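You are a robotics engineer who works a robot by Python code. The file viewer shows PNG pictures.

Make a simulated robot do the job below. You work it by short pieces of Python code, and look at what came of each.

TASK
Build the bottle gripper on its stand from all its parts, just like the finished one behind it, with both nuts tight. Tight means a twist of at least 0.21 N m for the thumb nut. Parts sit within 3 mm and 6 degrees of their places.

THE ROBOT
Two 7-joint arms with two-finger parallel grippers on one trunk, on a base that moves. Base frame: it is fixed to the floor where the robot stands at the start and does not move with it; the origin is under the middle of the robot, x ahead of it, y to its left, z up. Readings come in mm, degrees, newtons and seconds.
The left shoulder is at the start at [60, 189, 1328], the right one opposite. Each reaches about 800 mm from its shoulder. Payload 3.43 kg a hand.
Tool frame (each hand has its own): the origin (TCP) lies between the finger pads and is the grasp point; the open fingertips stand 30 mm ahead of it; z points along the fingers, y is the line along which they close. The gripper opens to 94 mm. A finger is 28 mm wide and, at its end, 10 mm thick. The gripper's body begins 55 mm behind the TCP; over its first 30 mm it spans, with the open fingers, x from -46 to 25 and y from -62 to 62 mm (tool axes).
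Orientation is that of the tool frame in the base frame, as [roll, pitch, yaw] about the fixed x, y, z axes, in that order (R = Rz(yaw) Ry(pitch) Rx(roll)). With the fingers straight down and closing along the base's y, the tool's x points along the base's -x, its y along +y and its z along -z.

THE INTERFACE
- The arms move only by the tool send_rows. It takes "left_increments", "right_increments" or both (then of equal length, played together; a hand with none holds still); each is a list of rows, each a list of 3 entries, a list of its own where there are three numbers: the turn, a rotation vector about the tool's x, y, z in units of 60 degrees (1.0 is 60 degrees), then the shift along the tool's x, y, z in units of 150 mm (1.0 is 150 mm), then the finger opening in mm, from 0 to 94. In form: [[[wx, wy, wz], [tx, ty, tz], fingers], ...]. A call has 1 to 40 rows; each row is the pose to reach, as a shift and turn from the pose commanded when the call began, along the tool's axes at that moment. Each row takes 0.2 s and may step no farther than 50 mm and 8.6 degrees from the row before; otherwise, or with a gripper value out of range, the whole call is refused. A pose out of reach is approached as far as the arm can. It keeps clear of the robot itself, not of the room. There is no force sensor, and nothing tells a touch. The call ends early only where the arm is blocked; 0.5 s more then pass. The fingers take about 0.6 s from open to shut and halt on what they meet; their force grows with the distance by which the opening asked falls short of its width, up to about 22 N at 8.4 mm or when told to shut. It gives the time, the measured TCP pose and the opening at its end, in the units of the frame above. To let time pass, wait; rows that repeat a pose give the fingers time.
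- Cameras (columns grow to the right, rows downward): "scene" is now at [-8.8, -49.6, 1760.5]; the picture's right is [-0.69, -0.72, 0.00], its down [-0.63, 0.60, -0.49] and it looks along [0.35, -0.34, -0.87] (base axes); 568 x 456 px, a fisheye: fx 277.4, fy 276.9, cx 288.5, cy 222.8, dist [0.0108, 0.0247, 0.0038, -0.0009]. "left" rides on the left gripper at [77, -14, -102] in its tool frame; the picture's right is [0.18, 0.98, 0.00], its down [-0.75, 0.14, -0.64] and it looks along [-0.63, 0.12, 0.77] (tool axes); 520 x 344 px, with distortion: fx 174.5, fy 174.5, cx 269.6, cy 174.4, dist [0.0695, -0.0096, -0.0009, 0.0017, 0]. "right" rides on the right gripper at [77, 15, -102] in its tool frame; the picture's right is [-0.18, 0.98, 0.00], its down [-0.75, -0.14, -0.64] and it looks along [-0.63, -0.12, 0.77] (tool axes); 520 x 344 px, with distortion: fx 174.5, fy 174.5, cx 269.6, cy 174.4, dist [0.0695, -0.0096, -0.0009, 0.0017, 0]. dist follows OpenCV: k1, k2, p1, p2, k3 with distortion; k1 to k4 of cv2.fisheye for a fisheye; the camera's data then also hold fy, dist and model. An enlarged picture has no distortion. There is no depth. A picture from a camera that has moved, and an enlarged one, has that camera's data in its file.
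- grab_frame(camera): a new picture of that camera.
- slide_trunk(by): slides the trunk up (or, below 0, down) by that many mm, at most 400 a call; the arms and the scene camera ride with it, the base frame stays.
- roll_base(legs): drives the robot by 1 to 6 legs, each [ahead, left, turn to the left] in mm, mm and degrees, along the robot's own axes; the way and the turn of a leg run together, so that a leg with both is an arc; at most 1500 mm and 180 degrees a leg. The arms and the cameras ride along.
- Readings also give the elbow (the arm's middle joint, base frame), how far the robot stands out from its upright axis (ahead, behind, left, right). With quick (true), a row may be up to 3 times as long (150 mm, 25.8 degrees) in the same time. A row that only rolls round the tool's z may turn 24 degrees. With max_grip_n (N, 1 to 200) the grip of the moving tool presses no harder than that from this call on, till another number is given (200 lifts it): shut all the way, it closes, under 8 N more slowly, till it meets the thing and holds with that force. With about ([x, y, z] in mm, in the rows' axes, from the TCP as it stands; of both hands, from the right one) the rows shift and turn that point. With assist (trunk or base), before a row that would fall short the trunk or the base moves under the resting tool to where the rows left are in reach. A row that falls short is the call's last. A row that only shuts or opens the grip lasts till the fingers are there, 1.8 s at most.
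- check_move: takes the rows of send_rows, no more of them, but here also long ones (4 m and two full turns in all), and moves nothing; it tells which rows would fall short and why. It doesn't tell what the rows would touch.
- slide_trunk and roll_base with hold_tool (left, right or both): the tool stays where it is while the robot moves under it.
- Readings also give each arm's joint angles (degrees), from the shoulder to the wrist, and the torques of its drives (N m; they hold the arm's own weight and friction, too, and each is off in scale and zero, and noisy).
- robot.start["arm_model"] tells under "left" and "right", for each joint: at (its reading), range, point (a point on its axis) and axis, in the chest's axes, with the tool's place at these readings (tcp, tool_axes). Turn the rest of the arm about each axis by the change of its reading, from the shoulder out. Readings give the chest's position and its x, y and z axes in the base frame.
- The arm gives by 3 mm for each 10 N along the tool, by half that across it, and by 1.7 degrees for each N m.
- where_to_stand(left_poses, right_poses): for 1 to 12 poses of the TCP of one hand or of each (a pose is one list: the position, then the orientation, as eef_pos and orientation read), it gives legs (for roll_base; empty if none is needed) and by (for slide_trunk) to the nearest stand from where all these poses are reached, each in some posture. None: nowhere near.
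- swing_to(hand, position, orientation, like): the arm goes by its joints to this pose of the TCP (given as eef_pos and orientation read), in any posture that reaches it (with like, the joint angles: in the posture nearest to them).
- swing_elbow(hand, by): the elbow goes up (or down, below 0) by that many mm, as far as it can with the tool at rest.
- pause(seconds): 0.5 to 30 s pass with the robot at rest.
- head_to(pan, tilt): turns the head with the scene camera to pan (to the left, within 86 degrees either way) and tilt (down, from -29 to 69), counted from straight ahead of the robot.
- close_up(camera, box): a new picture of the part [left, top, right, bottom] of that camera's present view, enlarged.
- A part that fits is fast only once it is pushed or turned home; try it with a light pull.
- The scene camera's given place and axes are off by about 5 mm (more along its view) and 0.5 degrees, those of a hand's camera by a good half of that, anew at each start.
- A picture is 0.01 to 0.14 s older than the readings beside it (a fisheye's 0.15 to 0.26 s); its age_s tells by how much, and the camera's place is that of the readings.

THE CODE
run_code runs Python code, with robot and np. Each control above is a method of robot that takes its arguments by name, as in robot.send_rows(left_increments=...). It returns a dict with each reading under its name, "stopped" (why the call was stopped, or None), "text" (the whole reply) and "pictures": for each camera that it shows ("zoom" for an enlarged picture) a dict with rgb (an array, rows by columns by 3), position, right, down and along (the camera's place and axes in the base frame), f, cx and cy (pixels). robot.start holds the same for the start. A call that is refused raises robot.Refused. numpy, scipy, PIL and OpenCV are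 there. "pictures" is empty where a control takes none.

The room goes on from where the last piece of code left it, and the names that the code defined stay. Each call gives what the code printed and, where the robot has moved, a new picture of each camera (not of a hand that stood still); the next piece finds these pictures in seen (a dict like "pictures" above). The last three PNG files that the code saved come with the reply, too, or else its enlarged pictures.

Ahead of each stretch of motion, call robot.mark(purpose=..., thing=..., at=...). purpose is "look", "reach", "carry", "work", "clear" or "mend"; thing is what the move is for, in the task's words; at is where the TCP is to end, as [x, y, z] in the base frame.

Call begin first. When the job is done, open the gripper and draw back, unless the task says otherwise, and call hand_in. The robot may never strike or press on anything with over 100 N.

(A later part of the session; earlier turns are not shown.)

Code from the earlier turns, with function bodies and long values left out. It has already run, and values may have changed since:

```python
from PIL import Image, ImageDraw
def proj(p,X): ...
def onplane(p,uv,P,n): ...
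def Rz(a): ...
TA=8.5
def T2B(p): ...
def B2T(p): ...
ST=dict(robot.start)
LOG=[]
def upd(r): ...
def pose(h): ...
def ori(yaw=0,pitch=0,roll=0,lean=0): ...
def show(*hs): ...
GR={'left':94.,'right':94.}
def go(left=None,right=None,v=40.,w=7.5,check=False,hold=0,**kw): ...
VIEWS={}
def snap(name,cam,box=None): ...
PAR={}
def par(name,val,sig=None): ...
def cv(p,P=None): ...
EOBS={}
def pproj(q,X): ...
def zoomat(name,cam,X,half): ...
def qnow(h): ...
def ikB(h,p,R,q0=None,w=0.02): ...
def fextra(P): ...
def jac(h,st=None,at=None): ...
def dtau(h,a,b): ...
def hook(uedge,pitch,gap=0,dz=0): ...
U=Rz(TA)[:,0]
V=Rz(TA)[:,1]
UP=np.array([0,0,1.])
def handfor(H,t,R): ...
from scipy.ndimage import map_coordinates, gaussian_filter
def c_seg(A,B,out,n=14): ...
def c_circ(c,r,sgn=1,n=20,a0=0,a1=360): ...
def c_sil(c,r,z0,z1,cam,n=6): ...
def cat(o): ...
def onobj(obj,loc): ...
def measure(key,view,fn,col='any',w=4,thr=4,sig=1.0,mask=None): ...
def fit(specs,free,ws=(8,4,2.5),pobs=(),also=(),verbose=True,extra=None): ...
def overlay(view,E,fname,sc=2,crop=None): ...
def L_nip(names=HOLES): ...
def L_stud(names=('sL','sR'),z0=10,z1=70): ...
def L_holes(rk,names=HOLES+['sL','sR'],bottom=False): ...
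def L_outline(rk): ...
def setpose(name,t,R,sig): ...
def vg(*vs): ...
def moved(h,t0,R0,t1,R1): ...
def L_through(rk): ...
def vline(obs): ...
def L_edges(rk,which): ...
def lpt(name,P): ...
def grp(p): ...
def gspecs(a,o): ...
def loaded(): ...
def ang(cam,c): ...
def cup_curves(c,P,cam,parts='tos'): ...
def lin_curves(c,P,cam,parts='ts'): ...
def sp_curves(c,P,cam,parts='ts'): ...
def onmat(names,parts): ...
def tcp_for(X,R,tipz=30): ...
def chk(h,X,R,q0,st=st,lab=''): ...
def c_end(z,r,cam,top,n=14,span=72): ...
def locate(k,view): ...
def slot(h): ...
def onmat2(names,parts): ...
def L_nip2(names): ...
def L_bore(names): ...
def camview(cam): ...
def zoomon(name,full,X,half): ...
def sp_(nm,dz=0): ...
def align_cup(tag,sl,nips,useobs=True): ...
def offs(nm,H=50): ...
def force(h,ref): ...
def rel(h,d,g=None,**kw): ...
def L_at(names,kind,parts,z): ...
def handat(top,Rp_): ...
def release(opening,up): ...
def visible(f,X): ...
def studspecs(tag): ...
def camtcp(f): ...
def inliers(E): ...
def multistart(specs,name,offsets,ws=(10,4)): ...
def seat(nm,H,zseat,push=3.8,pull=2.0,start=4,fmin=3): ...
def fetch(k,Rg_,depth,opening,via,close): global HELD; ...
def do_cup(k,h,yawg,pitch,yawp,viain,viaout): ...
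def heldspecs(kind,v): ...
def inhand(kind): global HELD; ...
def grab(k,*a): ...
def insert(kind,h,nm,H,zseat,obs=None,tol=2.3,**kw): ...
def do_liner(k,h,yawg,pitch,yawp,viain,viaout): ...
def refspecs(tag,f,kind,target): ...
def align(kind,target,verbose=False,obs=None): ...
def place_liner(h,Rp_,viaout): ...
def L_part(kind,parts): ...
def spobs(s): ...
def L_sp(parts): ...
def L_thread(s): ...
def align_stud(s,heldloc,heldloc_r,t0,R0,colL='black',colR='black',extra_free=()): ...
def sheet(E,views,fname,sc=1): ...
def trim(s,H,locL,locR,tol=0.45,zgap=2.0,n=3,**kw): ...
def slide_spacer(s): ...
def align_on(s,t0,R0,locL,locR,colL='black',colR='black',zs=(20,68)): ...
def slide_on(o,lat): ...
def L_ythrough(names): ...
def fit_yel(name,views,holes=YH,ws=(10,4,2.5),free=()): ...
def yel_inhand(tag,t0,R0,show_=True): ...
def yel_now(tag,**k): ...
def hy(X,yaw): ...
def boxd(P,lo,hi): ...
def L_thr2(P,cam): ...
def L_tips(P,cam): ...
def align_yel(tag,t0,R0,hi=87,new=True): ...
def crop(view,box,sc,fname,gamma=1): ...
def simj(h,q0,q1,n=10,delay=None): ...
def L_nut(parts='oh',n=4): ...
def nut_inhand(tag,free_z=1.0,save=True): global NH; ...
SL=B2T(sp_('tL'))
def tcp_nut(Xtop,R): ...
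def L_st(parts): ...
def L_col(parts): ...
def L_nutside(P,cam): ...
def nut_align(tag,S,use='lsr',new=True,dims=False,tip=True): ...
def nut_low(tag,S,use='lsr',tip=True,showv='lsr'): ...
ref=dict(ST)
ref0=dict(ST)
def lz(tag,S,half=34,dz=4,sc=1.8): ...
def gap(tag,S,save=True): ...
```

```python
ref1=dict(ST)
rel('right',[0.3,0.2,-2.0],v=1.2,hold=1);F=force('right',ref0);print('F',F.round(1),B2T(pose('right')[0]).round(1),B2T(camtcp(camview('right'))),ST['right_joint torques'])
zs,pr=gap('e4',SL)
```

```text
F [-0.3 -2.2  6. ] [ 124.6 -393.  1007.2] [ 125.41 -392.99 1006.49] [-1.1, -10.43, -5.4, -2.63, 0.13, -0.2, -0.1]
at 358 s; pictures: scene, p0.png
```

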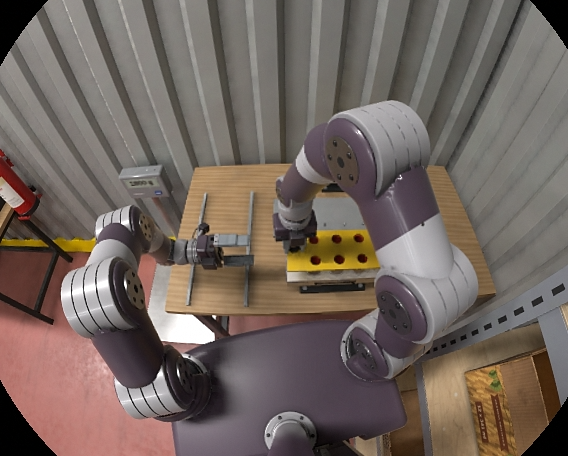

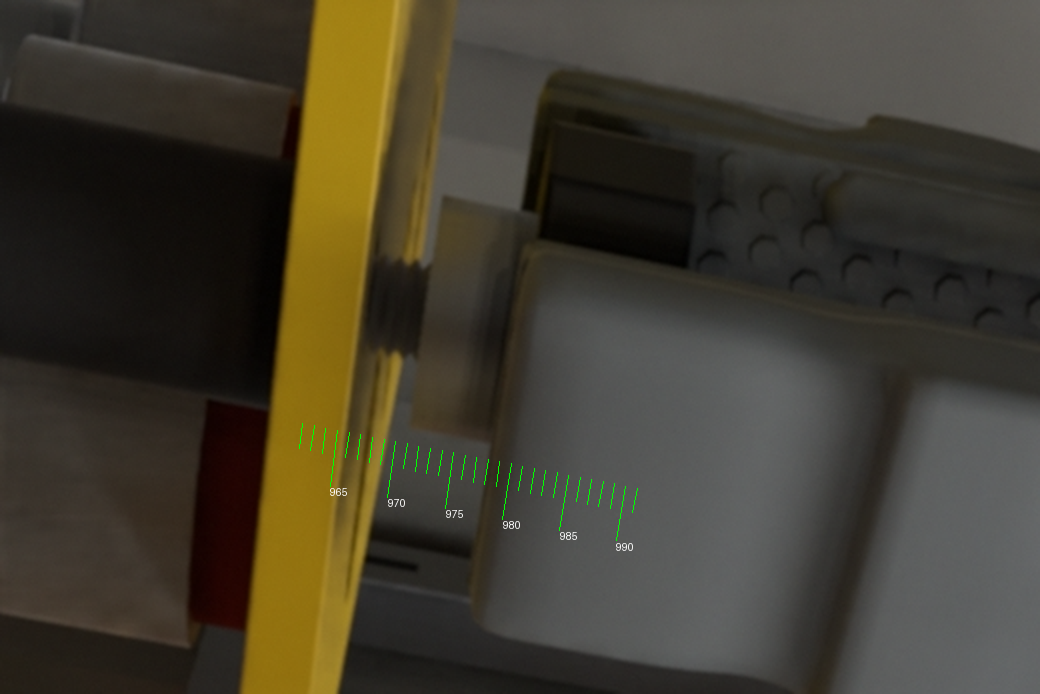

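```python
def roll(deg,g,dz=0.,step=21.,hold=0,g1=None,**kw):
    "pure roll about the tool's z, eased; dz along the tool"
    n=max(1,int(np.ceil(abs(deg)/step+(1.0 if abs(deg)>step else 0))));sp=np.ones(n)
    if n>=4: sp[0]=.6;sp[-1]=.4
    s=np.cumsum(sp)/sp.sum();s=np.r_[s,np.ones(hold)]
    rows=[[[0,0,float(deg*a/60)],[0,0,float(dz*a/150)],float(g if g1 is None else g+(g1-g)*a)] for a in s]
    r=upd(robot.send_rows(right_increments=rows,**kw));GR['right']=rows[-1][2]
    if r.get('stopped'): print(r['text'])
    return r
p,R=pose('right')
robot.mark(purpose='work',thing='thumb nut',at=(p-4*UP).round(1).tolist())
try: r=roll(180,18,dz=0.4)
except robot.Refused as e:
    print('refused',e);r=roll(180,18)
show('right');print('F',force('right',ref0).round(1),B2T(camtcp(camview('right'))),ST["right joints allow a turn about the tool's z of"])
zs,pr=gap('e5',SL)
```

```text
right T [ 127.5 -393.  1006.2] eul [-179.9    0.2 -173.6] w 28.9 q [-16.4, 8.8, 33.5, 108.9, -0.5, 28.5, 20.5] tau [-2.22, -8.62, -4.75, -2.07, 0.46, -0.03, -0.01]
F [ 1.5 -4.8  8.8] [ 126.63 -393.21 1005.8 ] [150.0, -190.0]
at 360 s; pictures: scene, right, p0.png
```

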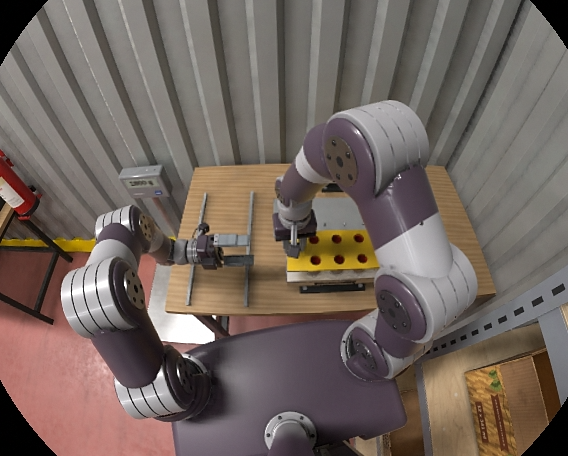

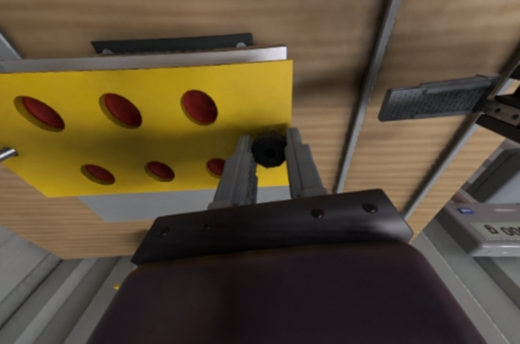

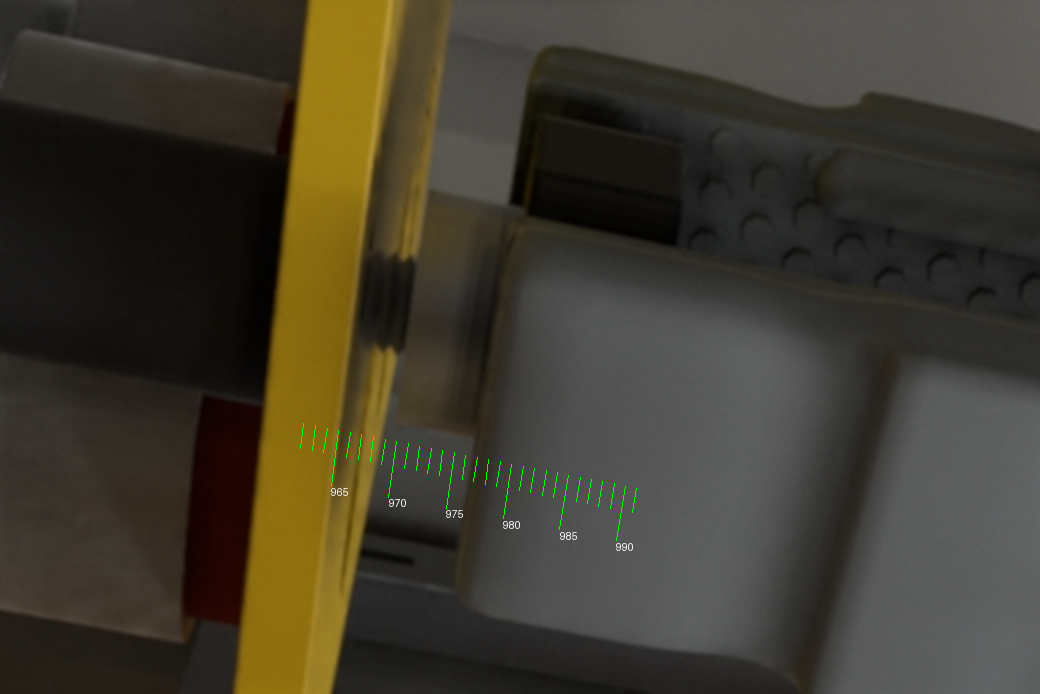

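```python
def rewind(deg,d=(0,0,0),open_=41,close=18):
    "open, roll back (with a small table-frame shift), close"
    p,R=pose('right');t=R.T@(Rz(TA)@np.array(d,float))/150
    n=int(np.ceil(abs(deg)/22+1));sp=np.ones(n);sp[0]=.6;sp[-1]=.4;s=np.cumsum(sp)/sp.sum()
    rows=[[[0,0,0],[0,0,0],float(open_)]]+[[[0,0,float(-deg*a/60)],(t*a).tolist(),float(open_)] for a in s]
    rows+=[[rows[-1][0],rows[-1][1],float(open_)],[rows[-1][0],rows[-1][1],float(close)]]
    r=upd(robot.send_rows(right_increments=rows));GR['right']=close
    if r.get('stopped'): print(r['text'])
    return r
def rep(lab=''):
    print(lab,'t',ST['t'],'T',B2T(pose('right')[0]).round(1),'w',ST['right_gripper_width'],'q7',ST['right_joint angles'][6],'tau7',ST['right_joint torques'][6],'F',force('right',ref0).round(1))
r=roll(135,18);rep('end1')
if not r['stopped']:
    r=rewind(315,(0.1,-0.5,1.2));rep('regrip')
    zs,pr=gap('e6',SL)
```

```text
end1 t 362.2 T [ 125.9 -393.5 1006.5] w 28.9 q7 155.2 tau7 -0.07 F [-0.7 -1.2  2.4]
regrip t 366.8 T [ 127.4 -392.9 1004.6] w 28.9 q7 -160.5 tau7 -0.01 F [-0.5  1.8  0.1]
at 367 s; pictures: scene, right, p0.png
```

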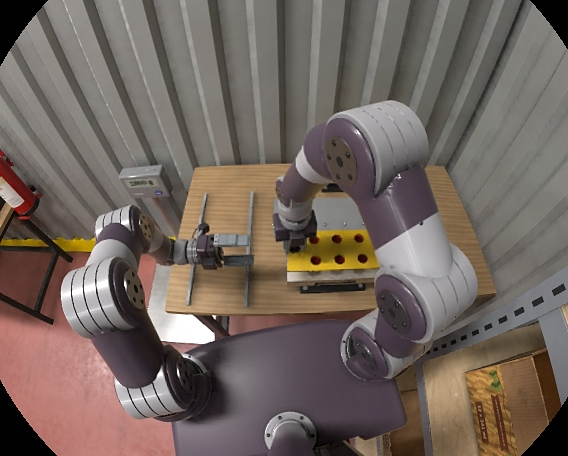

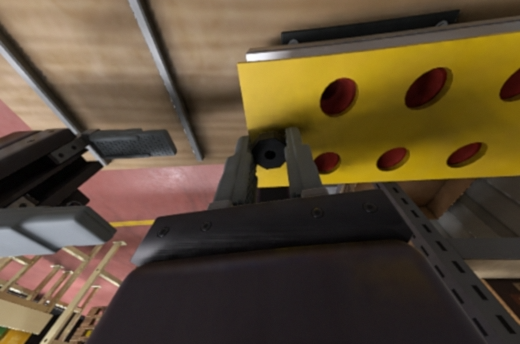

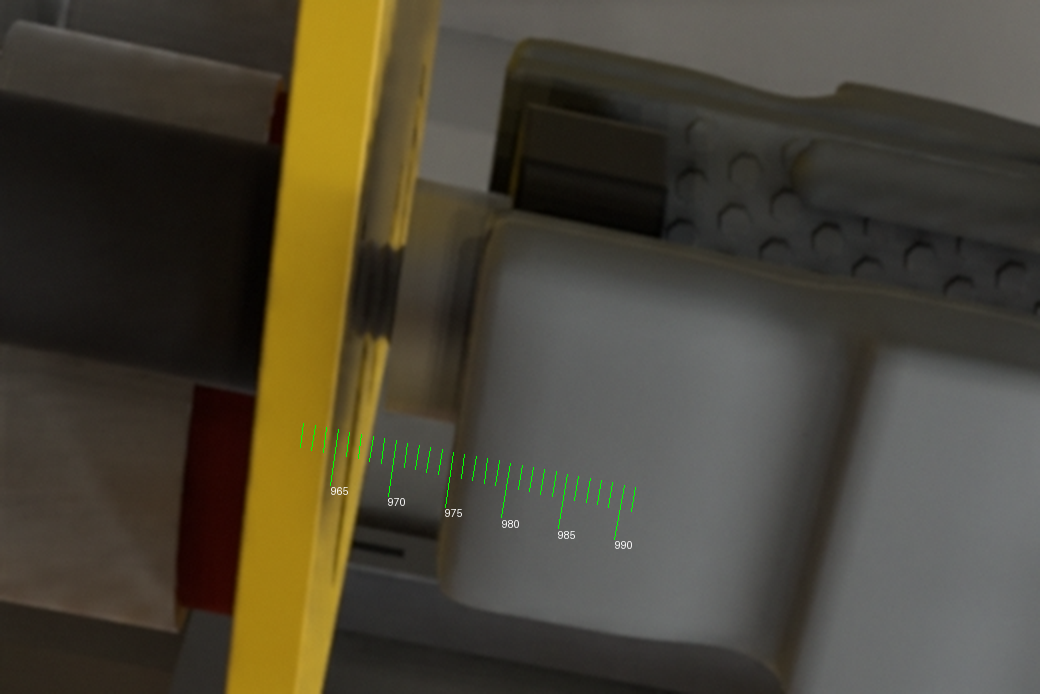

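```python
def gapm(tag,S):
    "plate edge and collar edge along the stud's axis, in mm of height"
    gap(tag,S);q=cv(tag);I=q['rgb'].astype(float);e=np.cross(UP,q['position']-T2B(S));e/=np.linalg.norm(e);zs=np.arange(958,995,.05)
    def prof(F,offs): return np.mean([map_coordinates(gaussian_filter(F,.7),pproj(q,np.array([T2B([S[0],S[1],z])+o*e for z in zs]))[:,::-1].T,order=1) for o in offs],0)
    a=prof(I[...,0],(-1.5,-.5,.5,1.5));g=np.gradient(a);i=np.argmin(g[zs<972]);b=g.copy();b[(zs<zs[i]+.6)|(zs>zs[i]+7)]=0;j=np.argmax(b)
    print('plate edge',zs[i].round(2),'collar',zs[j].round(2),'diff',(zs[j]-zs[i]).round(2));return zs[j]-zs[i]
r=roll(315,18,dz=1.1);rep('end2')
if not r['stopped'] and ST['right_joint torques'][6]<0.15:
    r=rewind(315,(0,0,0));rep('regrip')
gapm('e7',SL)
```

```text
end2 t 370.4 T [ 125.8 -393.1 1003.3] w 28.9 q7 155.1 tau7 -0.04 F [ 2.   0.7 -0.1]
regrip t 375.0 T [ 126.1 -393.3 1003.4] w 28.9 q7 -159.9 tau7 -0.11 F [ 1.1 -2.   1.5]
plate edge 964.3 collar 967.25 diff 2.95
at 375 s; pictures: scene, p0.png
```

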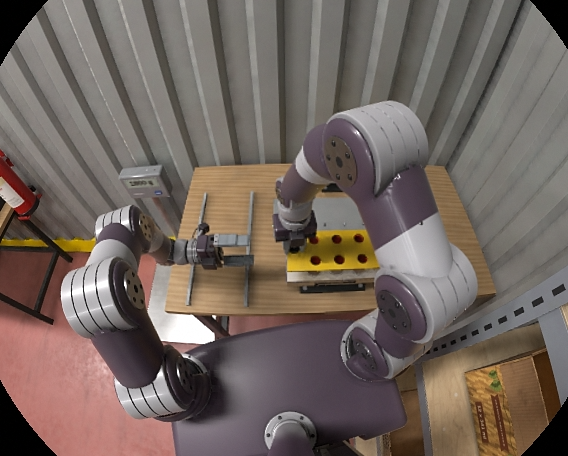

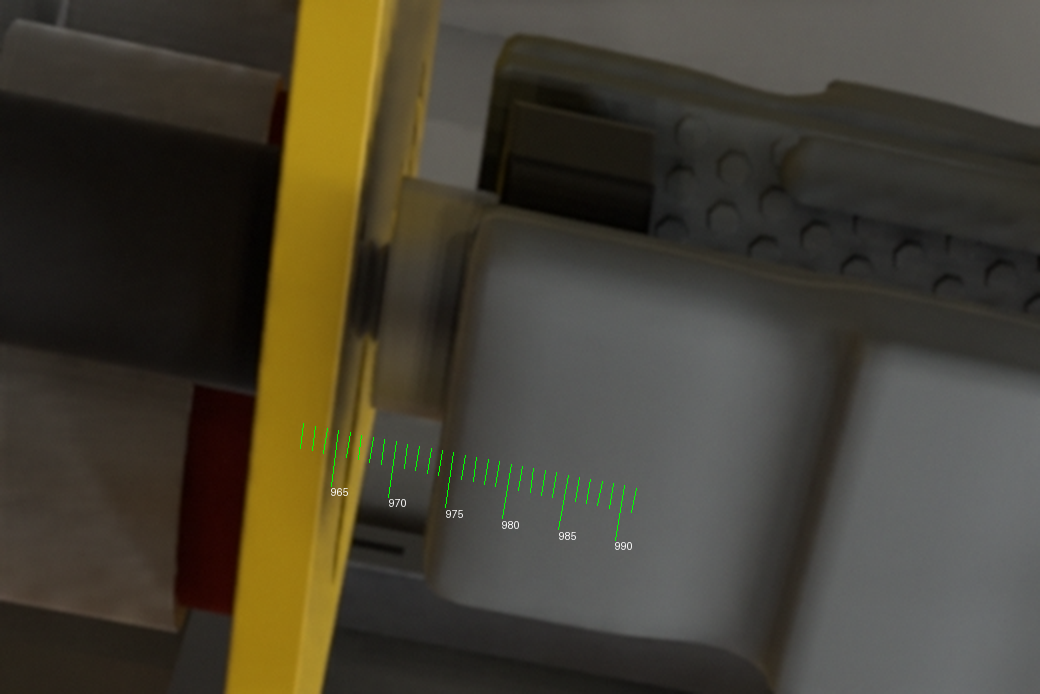

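```python
r=roll(315,18,dz=1.1);rep('end3')
if not r['stopped'] and ST['right_joint torques'][6]<0.15:
    r=rewind(315,(0,0,0));rep('regrip')
gapm('e8',SL)
```

```text
end3 t 378.6 T [ 125.9 -392.3 1002.3] w 28.9 q7 154.9 tau7 -0.01 F [0.2 1.3 0.4]
regrip t 383.6 T [ 125.4 -392.7 1002.1] w 28.9 q7 -160.0 tau7 -0.13 F [-0.3  2.2 -0.5]
plate edge 964.35 collar 966.45 diff 2.1
at 384 s; pictures: scene, p0.png
```

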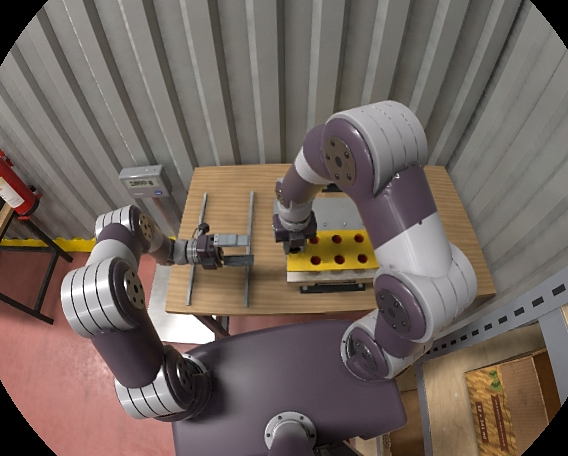

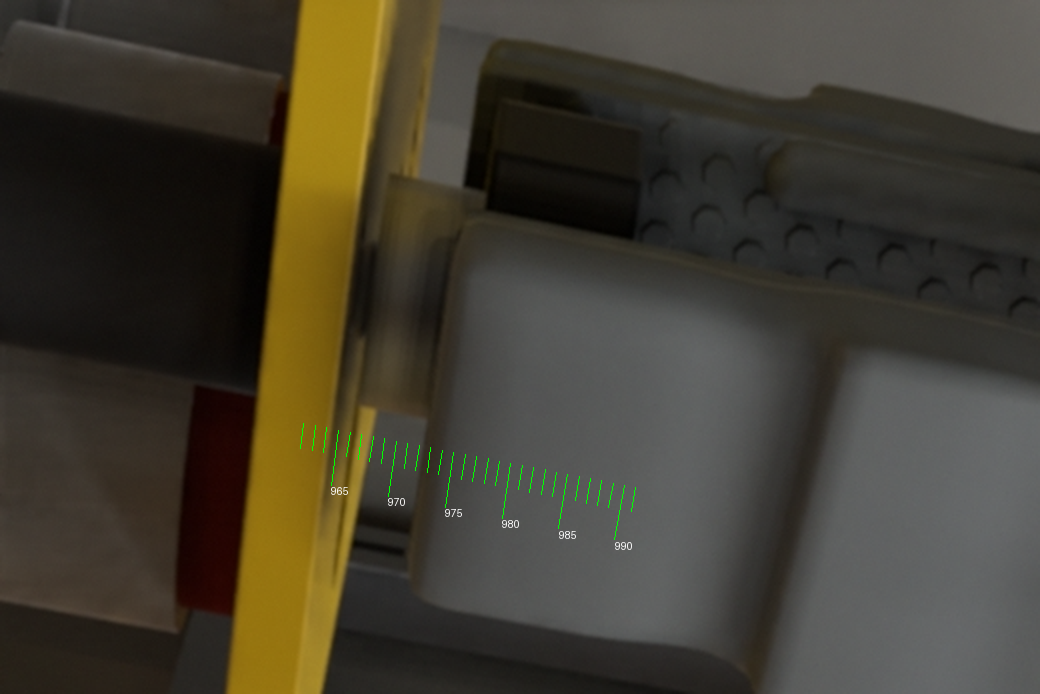

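```python
def gapfit(tag,S,z0):
    v=tag;g=vg(v)[0];par('colp',[S[0],S[1],z0+PAR['nutd'][4],0],[1,1e-3,2,1e-3])
    A=[(v,onobj('yelF',L_edges('r_yel',['Lb'])),'brass','yo',dict(thr=3)),(v,onobj('yelF',lambda P,cam:cat([c_seg((-40,P['dim'][2],z),(40,P['dim'][2],z),(0,0,1 if z==0 else -1),40) for z in(0,-P['r_yel'][2])])),'brass','yt',dict(thr=2))]
    multistart(A,g,[(0,0,0),(1,0,0),(-1,0,0),(-2,0,0),(2,0,0)],ws=(8,4));E=fit(A,[g],ws=(3,),verbose=False);overlay(v,E,'o1.png',2)
    for k in [k for k in EOBS if k[0]==v]: del EOBS[k]
    return cv(v)
q=gapfit('e8',SL,966.6);print(PAR[grp(VIEWS['e8'])],PAR['r_yel'],PAR['yelF'])
n=q['position']-T2B(SL);n[2]=0;n/=np.linalg.norm(n)
for uv in((390,175),(357,405)): print(B2T(onplane(q,(np.array(uv)+.5)/2-.5,T2B(SL),n)))
crop('e8',(150,70,230,220),7,'p0.png',0.7)
```

```text
[ 1.08  0.02  0.29 -0.01  0.04  0.04] [14.36  5.2   5.43] [ 125.82 -510.72  965.66   -0.62]
[[ 136.99 -395.43  967.79]]
[[ 119.82 -390.53  967.65]]
at 384 s; pictures: o1.png, p0.png
```

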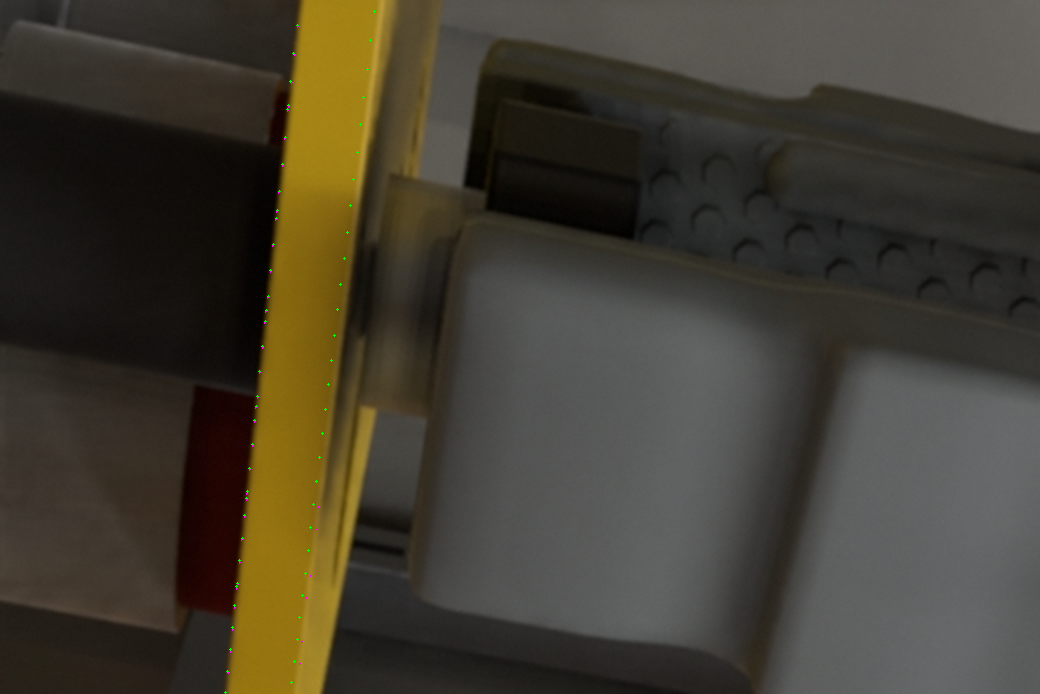

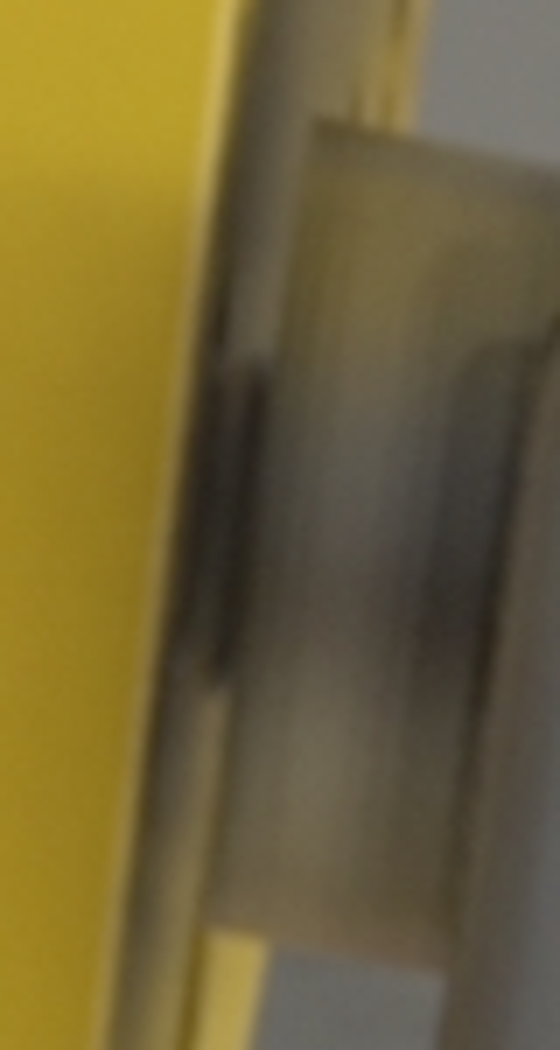

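```python
r=roll(315,18,dz=1.1);rep('end4')
if not r['stopped'] and ST['right_joint torques'][6]<0.12 and ST['right_gripper_width']<29.3:
    r=rewind(315,(0,0,0));rep('regrip')
gapm('e9',SL);crop('e9',(150,70,230,220),7,'p1.png',0.7)
```

```text
end4 t 387.2 T [ 126.3 -392.8 1001.2] w 28.9 q7 154.9 tau7 -0.01 F [-0.   1.8 -0.4]
regrip t 391.8 T [ 126.4 -392.7 1001.3] w 28.9 q7 -160.2 tau7 0.0 F [-1.1  1.7  1.4]
plate edge 964.4 collar 971.4 diff 7.0
at 392 s; pictures: scene, p0.png, p1.png
```

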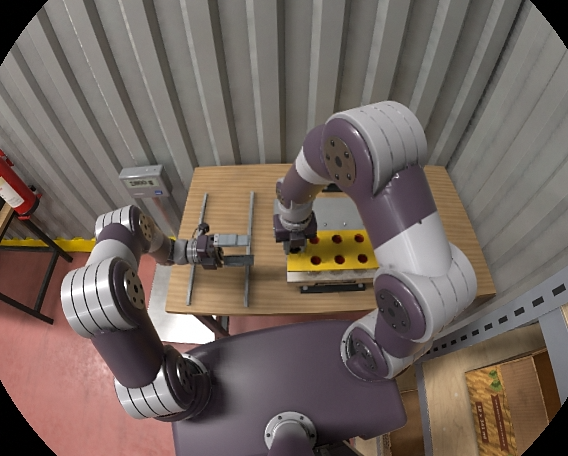

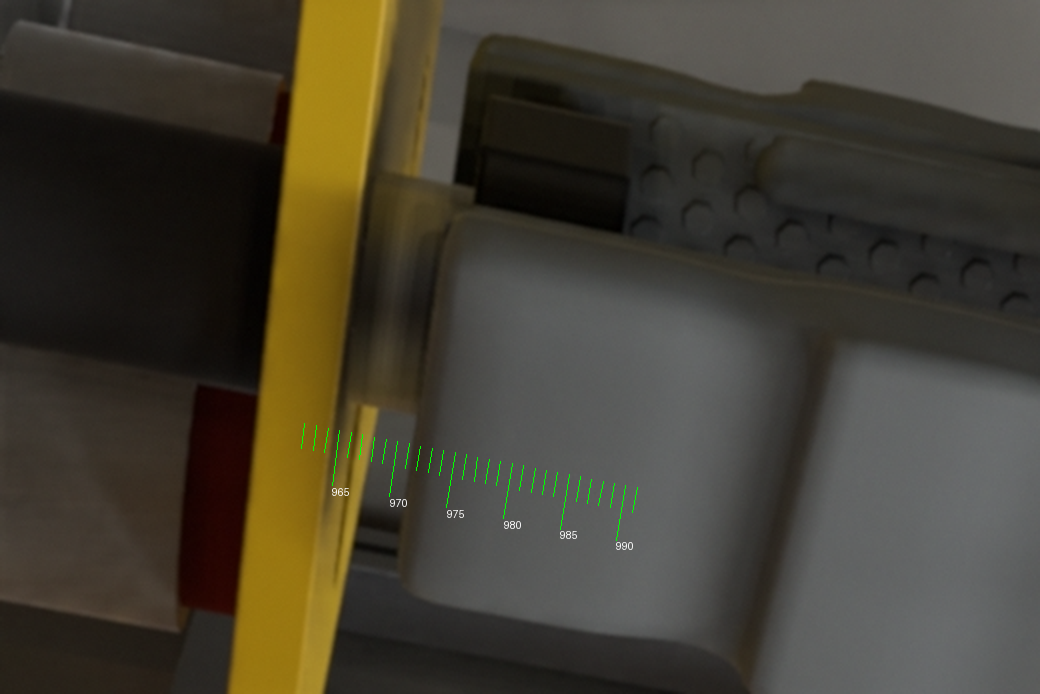

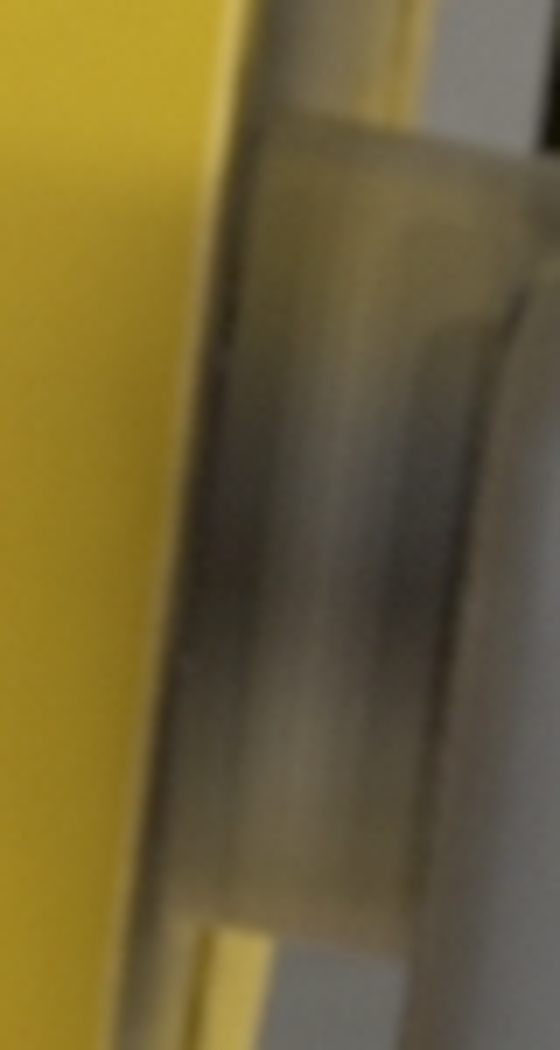

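```python
tot=0;TL=[]
while tot<300:
    r=roll(15,18,dz=0.05);tot+=15;t7=ST['right_joint torques'][6];TL.append((tot,ST['right_joint angles'][6],t7,ST['right_gripper_width']));print(TL[-1],ST['t'])
    if r['stopped'] or t7>0.12 or ST['right_gripper_width']>29.3: break
rep();gap('e10',SL);snap('e10r','right',[215,110,325,183]);Image.fromarray(VIEWS['e10r']['rgb']).save('p1.png')
```

```text
(15, -145.1, -0.1, 28.9) 392.4
(30, -130.0, -0.08, 28.9) 393.0
(45, -115.0, -0.04, 28.9) 393.6
(60, -100.3, 0.07, 28.9) 394.3
(75, -85.2, -0.08, 28.9) 394.8
(90, -70.1, -0.14, 28.9) 395.4
(105, -55.0, -0.05, 28.9) 396.0
(120, -40.0, -0.06, 28.9) 396.6
(135, -25.3, 0.07, 28.9) 397.4
(150, -10.2, 0.05, 28.9) 397.9
(165, 4.8, 0.1, 28.9) 398.5
(180, 19.9, 0.1, 28.9) 399.1
(195, 34.9, 0.11, 28.9) 399.7
(210, 49.9, 0.19, 28.9) 400.2
 t 400.2 T [ 126.  -393.5 1001. ] w 28.9 q7 49.9 tau7 0.19 F [1.  0.8 2.5]
at 400 s; pictures: scene, right, p0.png, p1.png
```

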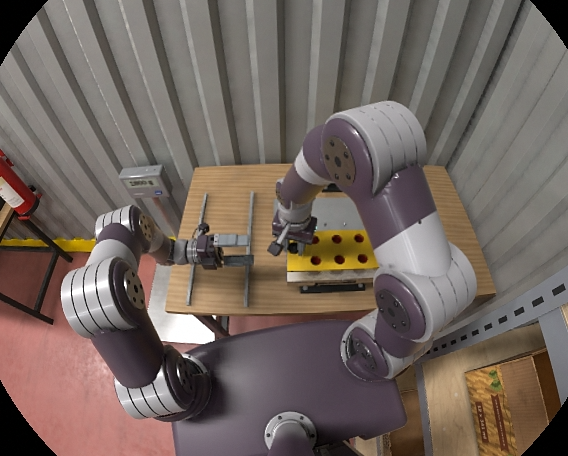

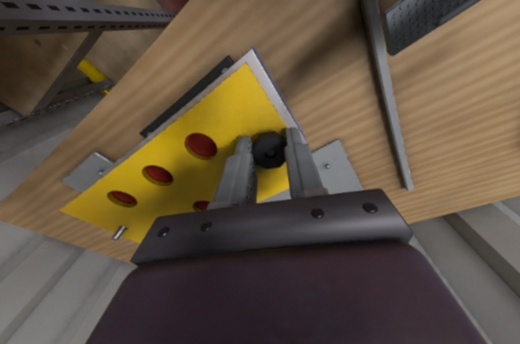

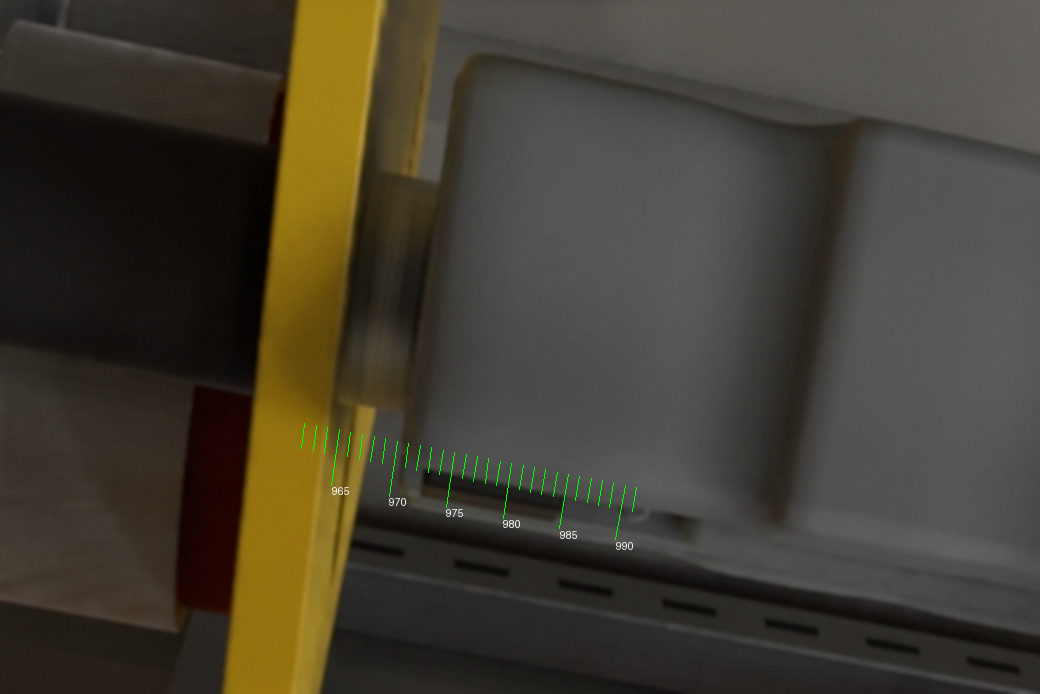

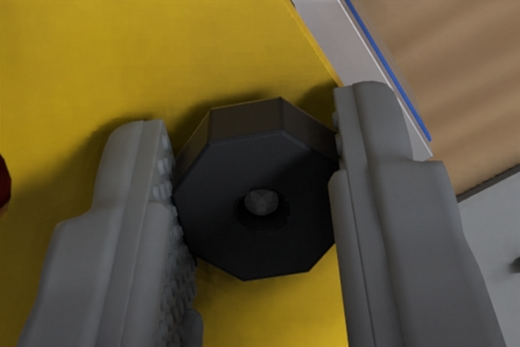

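```python
for i in range(6):
    r=roll(15,18,dz=0.03);tot+=15;t7=ST['right_joint torques'][6];TL.append((tot,ST['right_joint angles'][6],t7,ST['right_gripper_width']));print(TL[-1],ST['t'])
    if r['stopped'] or t7>0.42 or (t7+TL[-2][2])/2>0.29 or ST['right_gripper_width']>29.5: break
rep();snap('e11r','right',[215,110,325,183]);Image.fromarray(VIEWS['e11r']['rgb']).save('p1.png')
b=[l['right_joint torques'][6] for l in LOG[-45:-12] if 'right_joint torques' in l];print(np.mean(b),np.std(b),b)
```

```text
(225, 65.1, 0.13, 28.9) 400.8
(240, 79.6, 0.2, 28.9) 401.4
(255, 94.6, 0.3, 28.9) 402.0
(270, 109.6, 0.32, 28.9) 402.6
 t 402.6 T [ 126.  -393.6 1000.8] w 28.9 q7 109.6 tau7 0.32 F [ 0.5  0.6 -0.4]
-0.06878787878787879 0.04701757091012187 [-0.13, -0.09, -0.06, -0.06, -0.08, -0.04, -0.13, -0.14, -0.06, -0.09, -0.1, -0.12, -0.05, -0.09, -0.08, -0.03, -0.06, -0.1, -0.01, -0.07, -0.01, -0.04, -0.11, -0.01, -0.13, -0.01, 0.0, -0.1, -0.08, -0.04, 0.07, -0.08, -0.14]
at 403 s; pictures: scene, right, p1.png
```

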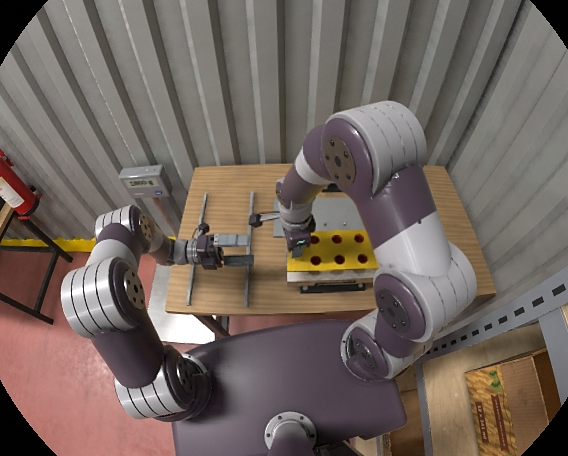

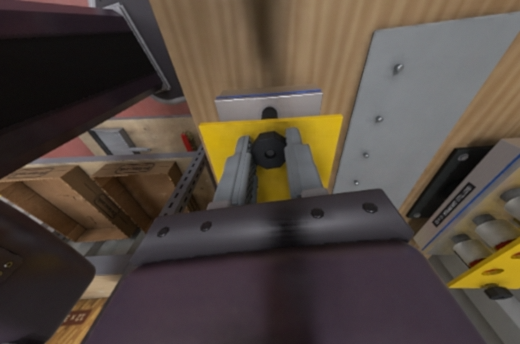

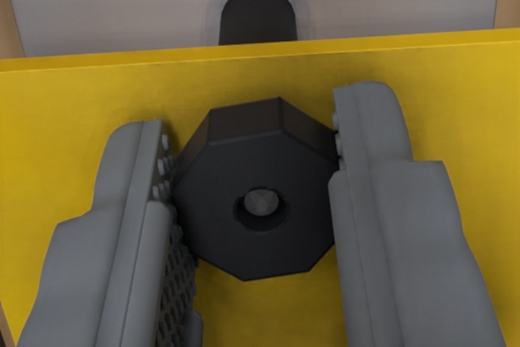

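```python
c=[]
for k,v in VIEWS.items():
    try:
        q=cv(k);X=T2B([125,-802.8,848]);u=proj(q,X);u2=proj(q,X+15*U);u3=proj(q,X+15*V);H_,W_=q['rgb'].shape[:2]
        if 15<u[0]<W_-15 and 15<u[1]<H_-15 and (X-q['position'])@q['along']>0:
            s=np.sqrt(abs(np.cross(u2-u,u3-u)));pix=q['rgb'][int(u[1]+s*.5),int(u[0]+s*.3)]
            c.append((round(float(s),1),k,u.round(),pix.tolist(),v['st']['t']))
    except Exception as e: pass
c.sort(key=lambda x:-x[0]);c=c[:12]
W_=Image.new('RGB',(1120,840))
for i,(s,k,u,pix,t) in enumerate(c):
    print(i,s,k,u,t);h=int(s*2.2);im=Image.fromarray(VIEWS[k]['rgb']).crop((int(u[0])-h,int(u[1])-h,int(u[0])+h,int(u[1])+h)).resize((280,280),Image.BICUBIC);W_.paste(im,(280*(i%4),280*(i//4)))
W_.save('p0.png')
```

```text
0 48.7 lo49 [ 60. 209.] 269.2
1 22.0 B_s_mat2 [382. 281.] 14.1
2 19.2 A_r_mat2 [225. 200.] 3.3
3 17.4 parts [489. 290.] 0.0
4 12.9 ao64_l [83. 70.] 300.1
5 11.0 r1 [108. 184.] 0.0
6 9.6 Z_l [150.  48.] 98.9
7 7.3 a_lz [171.  47.] 337.4
8 4.1 rr [206. 185.] 0.0
9 4.1 a_s [420. 261.] 337.4
10 3.6 O_up [106. 526.] 56.9
11 2.8 O_sh [211.  57.] 56.9
at 403 s; pictures: p0.png
```

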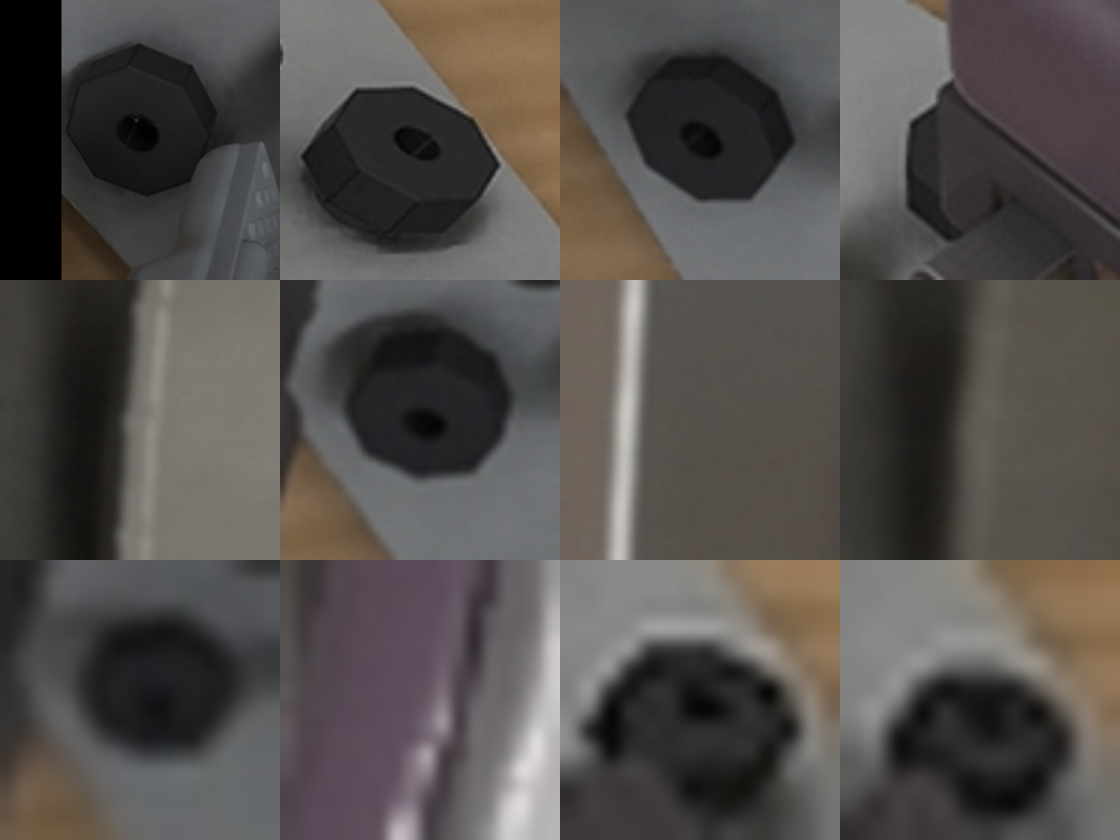

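```python
best=None
for y0 in range(0,45,9):
    par('nut',[125,-802.8,848,y0],[3,3,.3,20])
    sp=[('lo49',onobj('nut',L_nut('o')),'any','no',dict(thr=2)),('lo49',onobj('nut',L_nut('h')),'any','nh',dict(thr=1))]
    E=fit(sp,['nut'],ws=(8,4,2.5),verbose=False);n=inliers(E)
    if best is None or n>best[0]: best=(n,PAR['nut'].copy())
print(best);PAR['nut']=best[1];E=fit(sp,['nut'],ws=(2.5,));overlay('lo49',E,'o1.png',2)
for k in [k for k in EOBS if k[0]=='lo49' and k[1] in('no','nh')]: del EOBS[k]
N2=PAR['nut'].copy();show()
for yaw in (N2[3]%45+45*k for k in(0,1,2,3)):
    q,e=ikB('right',tcp_for([N2[0],N2[1],835],ori(yaw)),ori(yaw),[53,42,29,89,0,20,-44-yaw]);print(round(yaw),q.round(0),round(e,1))
```

```text
(np.int64(29), array([ 123.45, -802.38,  847.95,  -10.5 ]))
nut [ 123.47 -802.37  847.94  -10.47] +- [0.11 0.16 0.28 1.11]
rms [] [('lo49', 29, 0.13), ('lo49', 12, 1.57)]
left T [ 115.5 -254.4  989. ] eul [89.8 -0.1  0.1] w 92.9 q [8.3, 39.1, 61.9, 62.9, -107.5, -95.1, -74.9] tau [1.86, -10.81, -8.13, -3.31, 0.15, -1.38, -0.06]
right T [ 126.  -393.6 1000.8] eul [180.    0.   96.6] w 28.9 q [-16.1, 9.3, 33.9, 109.1, -0.1, 27.5, 109.6] tau [0.42, -13.08, -6.24, -2.47, 0.01, 0.16, 0.32]
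35 [ 54.  43.  29.  88.   0.  19. -78.] 0.0
80 [  54.   43.   29.   88.    0.   19. -123.] 0.0
125 [  54.   43.   29.   88.    0.   19. -168.] 0.0
170 [  51.   64.  -14.  120.  -40.    6. -171.] 23.8
at 403 s; pictures: o1.png
```

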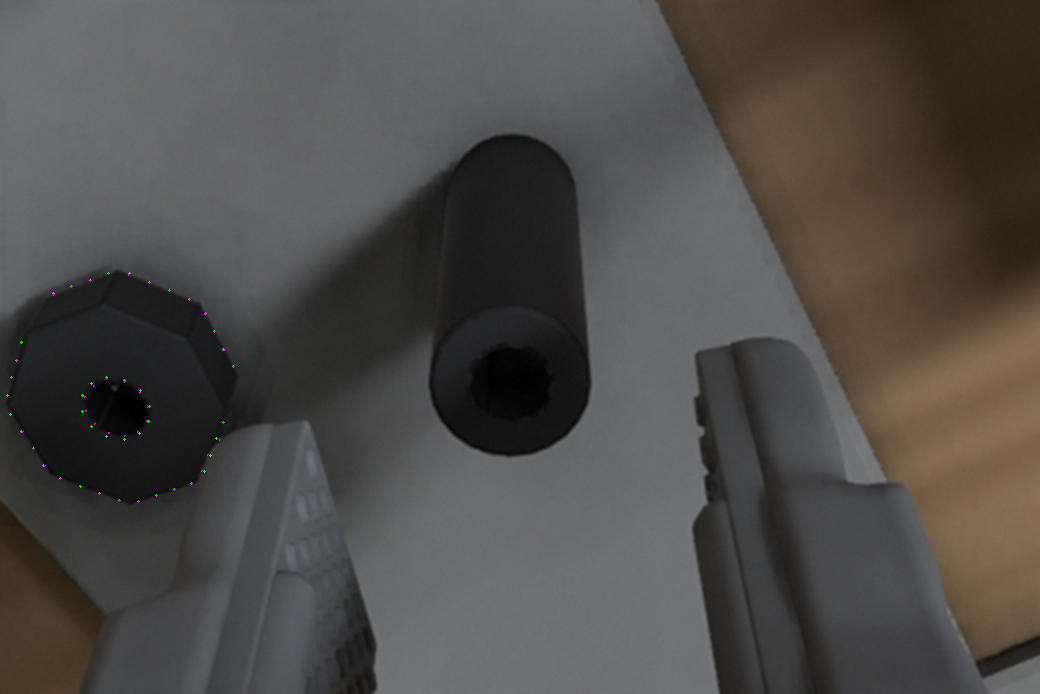

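```python
p,R=pose('right');y2=N2[3]%45;Rg=ori(y2);pg=tcp_for([N2[0],N2[1],835],Rg)
robot.mark(purpose='clear',thing='thumb nut',at=(p+34*UP).round(1).tolist())
go(right=[(None,None,44)],hold=1);rep('opened')
wps=[(p+34*UP,R,46),(T2B([126,-450,1046]),ori(-68),46),(T2B([125,-690,1042]),ori(-8),46),(T2B([124,-770,1000]),ori(16),46),(pg+75*UP,ori(y2-2),46),(pg+42*UP,Rg,46)]
go(right=wps,v=38,check=True)
robot.mark(purpose='reach',thing='thumb nut',at=pg.round(1).tolist())
r=go(right=wps,v=38);show('right')
zoomat('n2_r','right',[N2[0],N2[1],844],32)
par('nut',[N2[0],N2[1],848,N2[3]],[3,3,.01,3])
sp=[('n2_r',onobj('nut',L_nut('o')),'any','no',dict(thr=1.5)),('n2_r',onobj('nut',L_nut('h')),'any','nh',dict(thr=1,sig=2))]
multistart(sp,'nut',[(0,0,0),(1.5,0,0),(-1.5,0,0),(0,1.5,0),(0,-1.5,0)],ws=(12,5));E=fit(sp,['nut'],ws=(3,));overlay('n2_r',E,'o1.png',2)
for k in [k for k in EOBS if k[0]=='n2_r']: del EOBS[k]
print(VIEWS['n2_r']['age_s'],B2T(camtcp(VIEWS['n2_r'])))
```

```text
opened t 403.4 T [ 126.  -394.2 1001.1] w 43.8 q7 110.2 tau7 -0.06 F [-0.2 -0.1  1. ]
19 every row is in reach
right T [ 125.7 -803.4  906.6] eul [-180.     0.2 -145.4] w 45.8 q [53.8, 33.4, 33.8, 88.4, 0.7, 24.4, -79.0] tau [-0.68, -17.84, -6.58, -2.14, -0.07, 0.0, -0.02]
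nut [ 123.55 -802.33  848.    -10.16] +- [0.05 0.04 0.01 0.57]
rms [] [('n2_r', 30, 0.71), ('n2_r', 12, 0.39)]
0.046 [ 125.09 -804.52  904.37]
at 408 s; pictures: scene, right, o1.png
```

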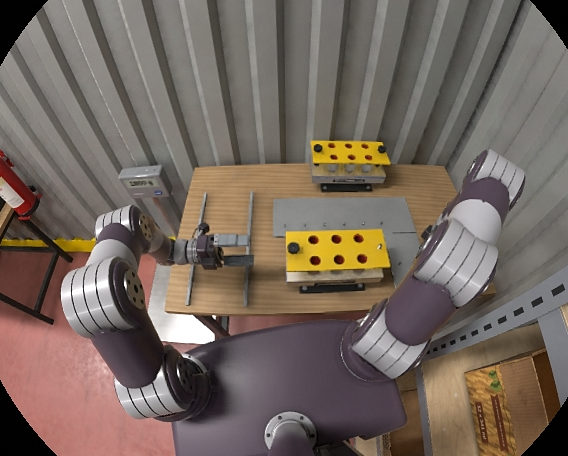

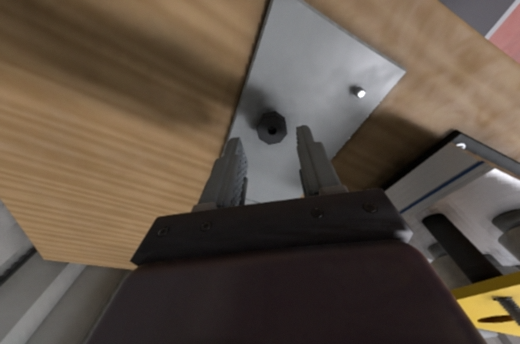

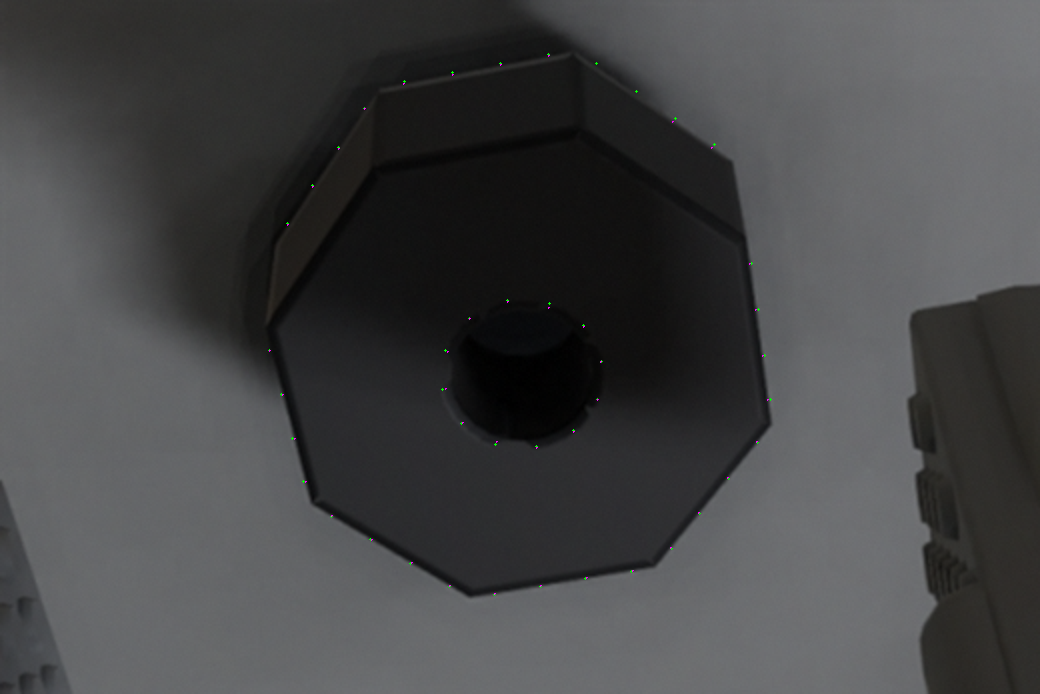

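```python
par('nut',list(PAR['nut']),[3,3,2,3]);E=fit(sp,['nut'],ws=(4,3));
for k in [k for k in EOBS if k[0]=='n2_r']: del EOBS[k]
X=PAR['nut'][:3].copy();Rg=ori(PAR['nut'][3]%45);pg=tcp_for(X-[0,0,13.3],Rg)
ST['right_eef_pos']=camtcp(VIEWS['n2_r']).tolist()
go(right=[(pg+22*UP,Rg,45),(pg,Rg,43)],v=14)
go(right=[(None,None,18)],hold=1)
show('right')
NH=(np.array([0,0.4,16.7]),np.diag([1,-1,-1.]))
H=nut_inhand('nh2')
```

```text
nut [ 124.02 -802.16  847.02  -10.15] +- [0.12 0.06 0.26 0.43]
rms [] [('n2_r', 32, 0.18), ('n2_r', 11, 0.63)]
right T [ 123.8 -799.2  863.6] eul [ 179.8   -0.2 -145.3] w 29.2 q [53.2, 39.4, 35.5, 85.1, -0.4, 20.1, -77.6] tau [-0.37, -18.62, -6.53, -2.25, -0.07, 0.1, -0.11]
nut in hand [ 0.71  0.5  15.17] yaw 0.2610123070065538 29
at 411 s; pictures: scene, right, o1.png
```

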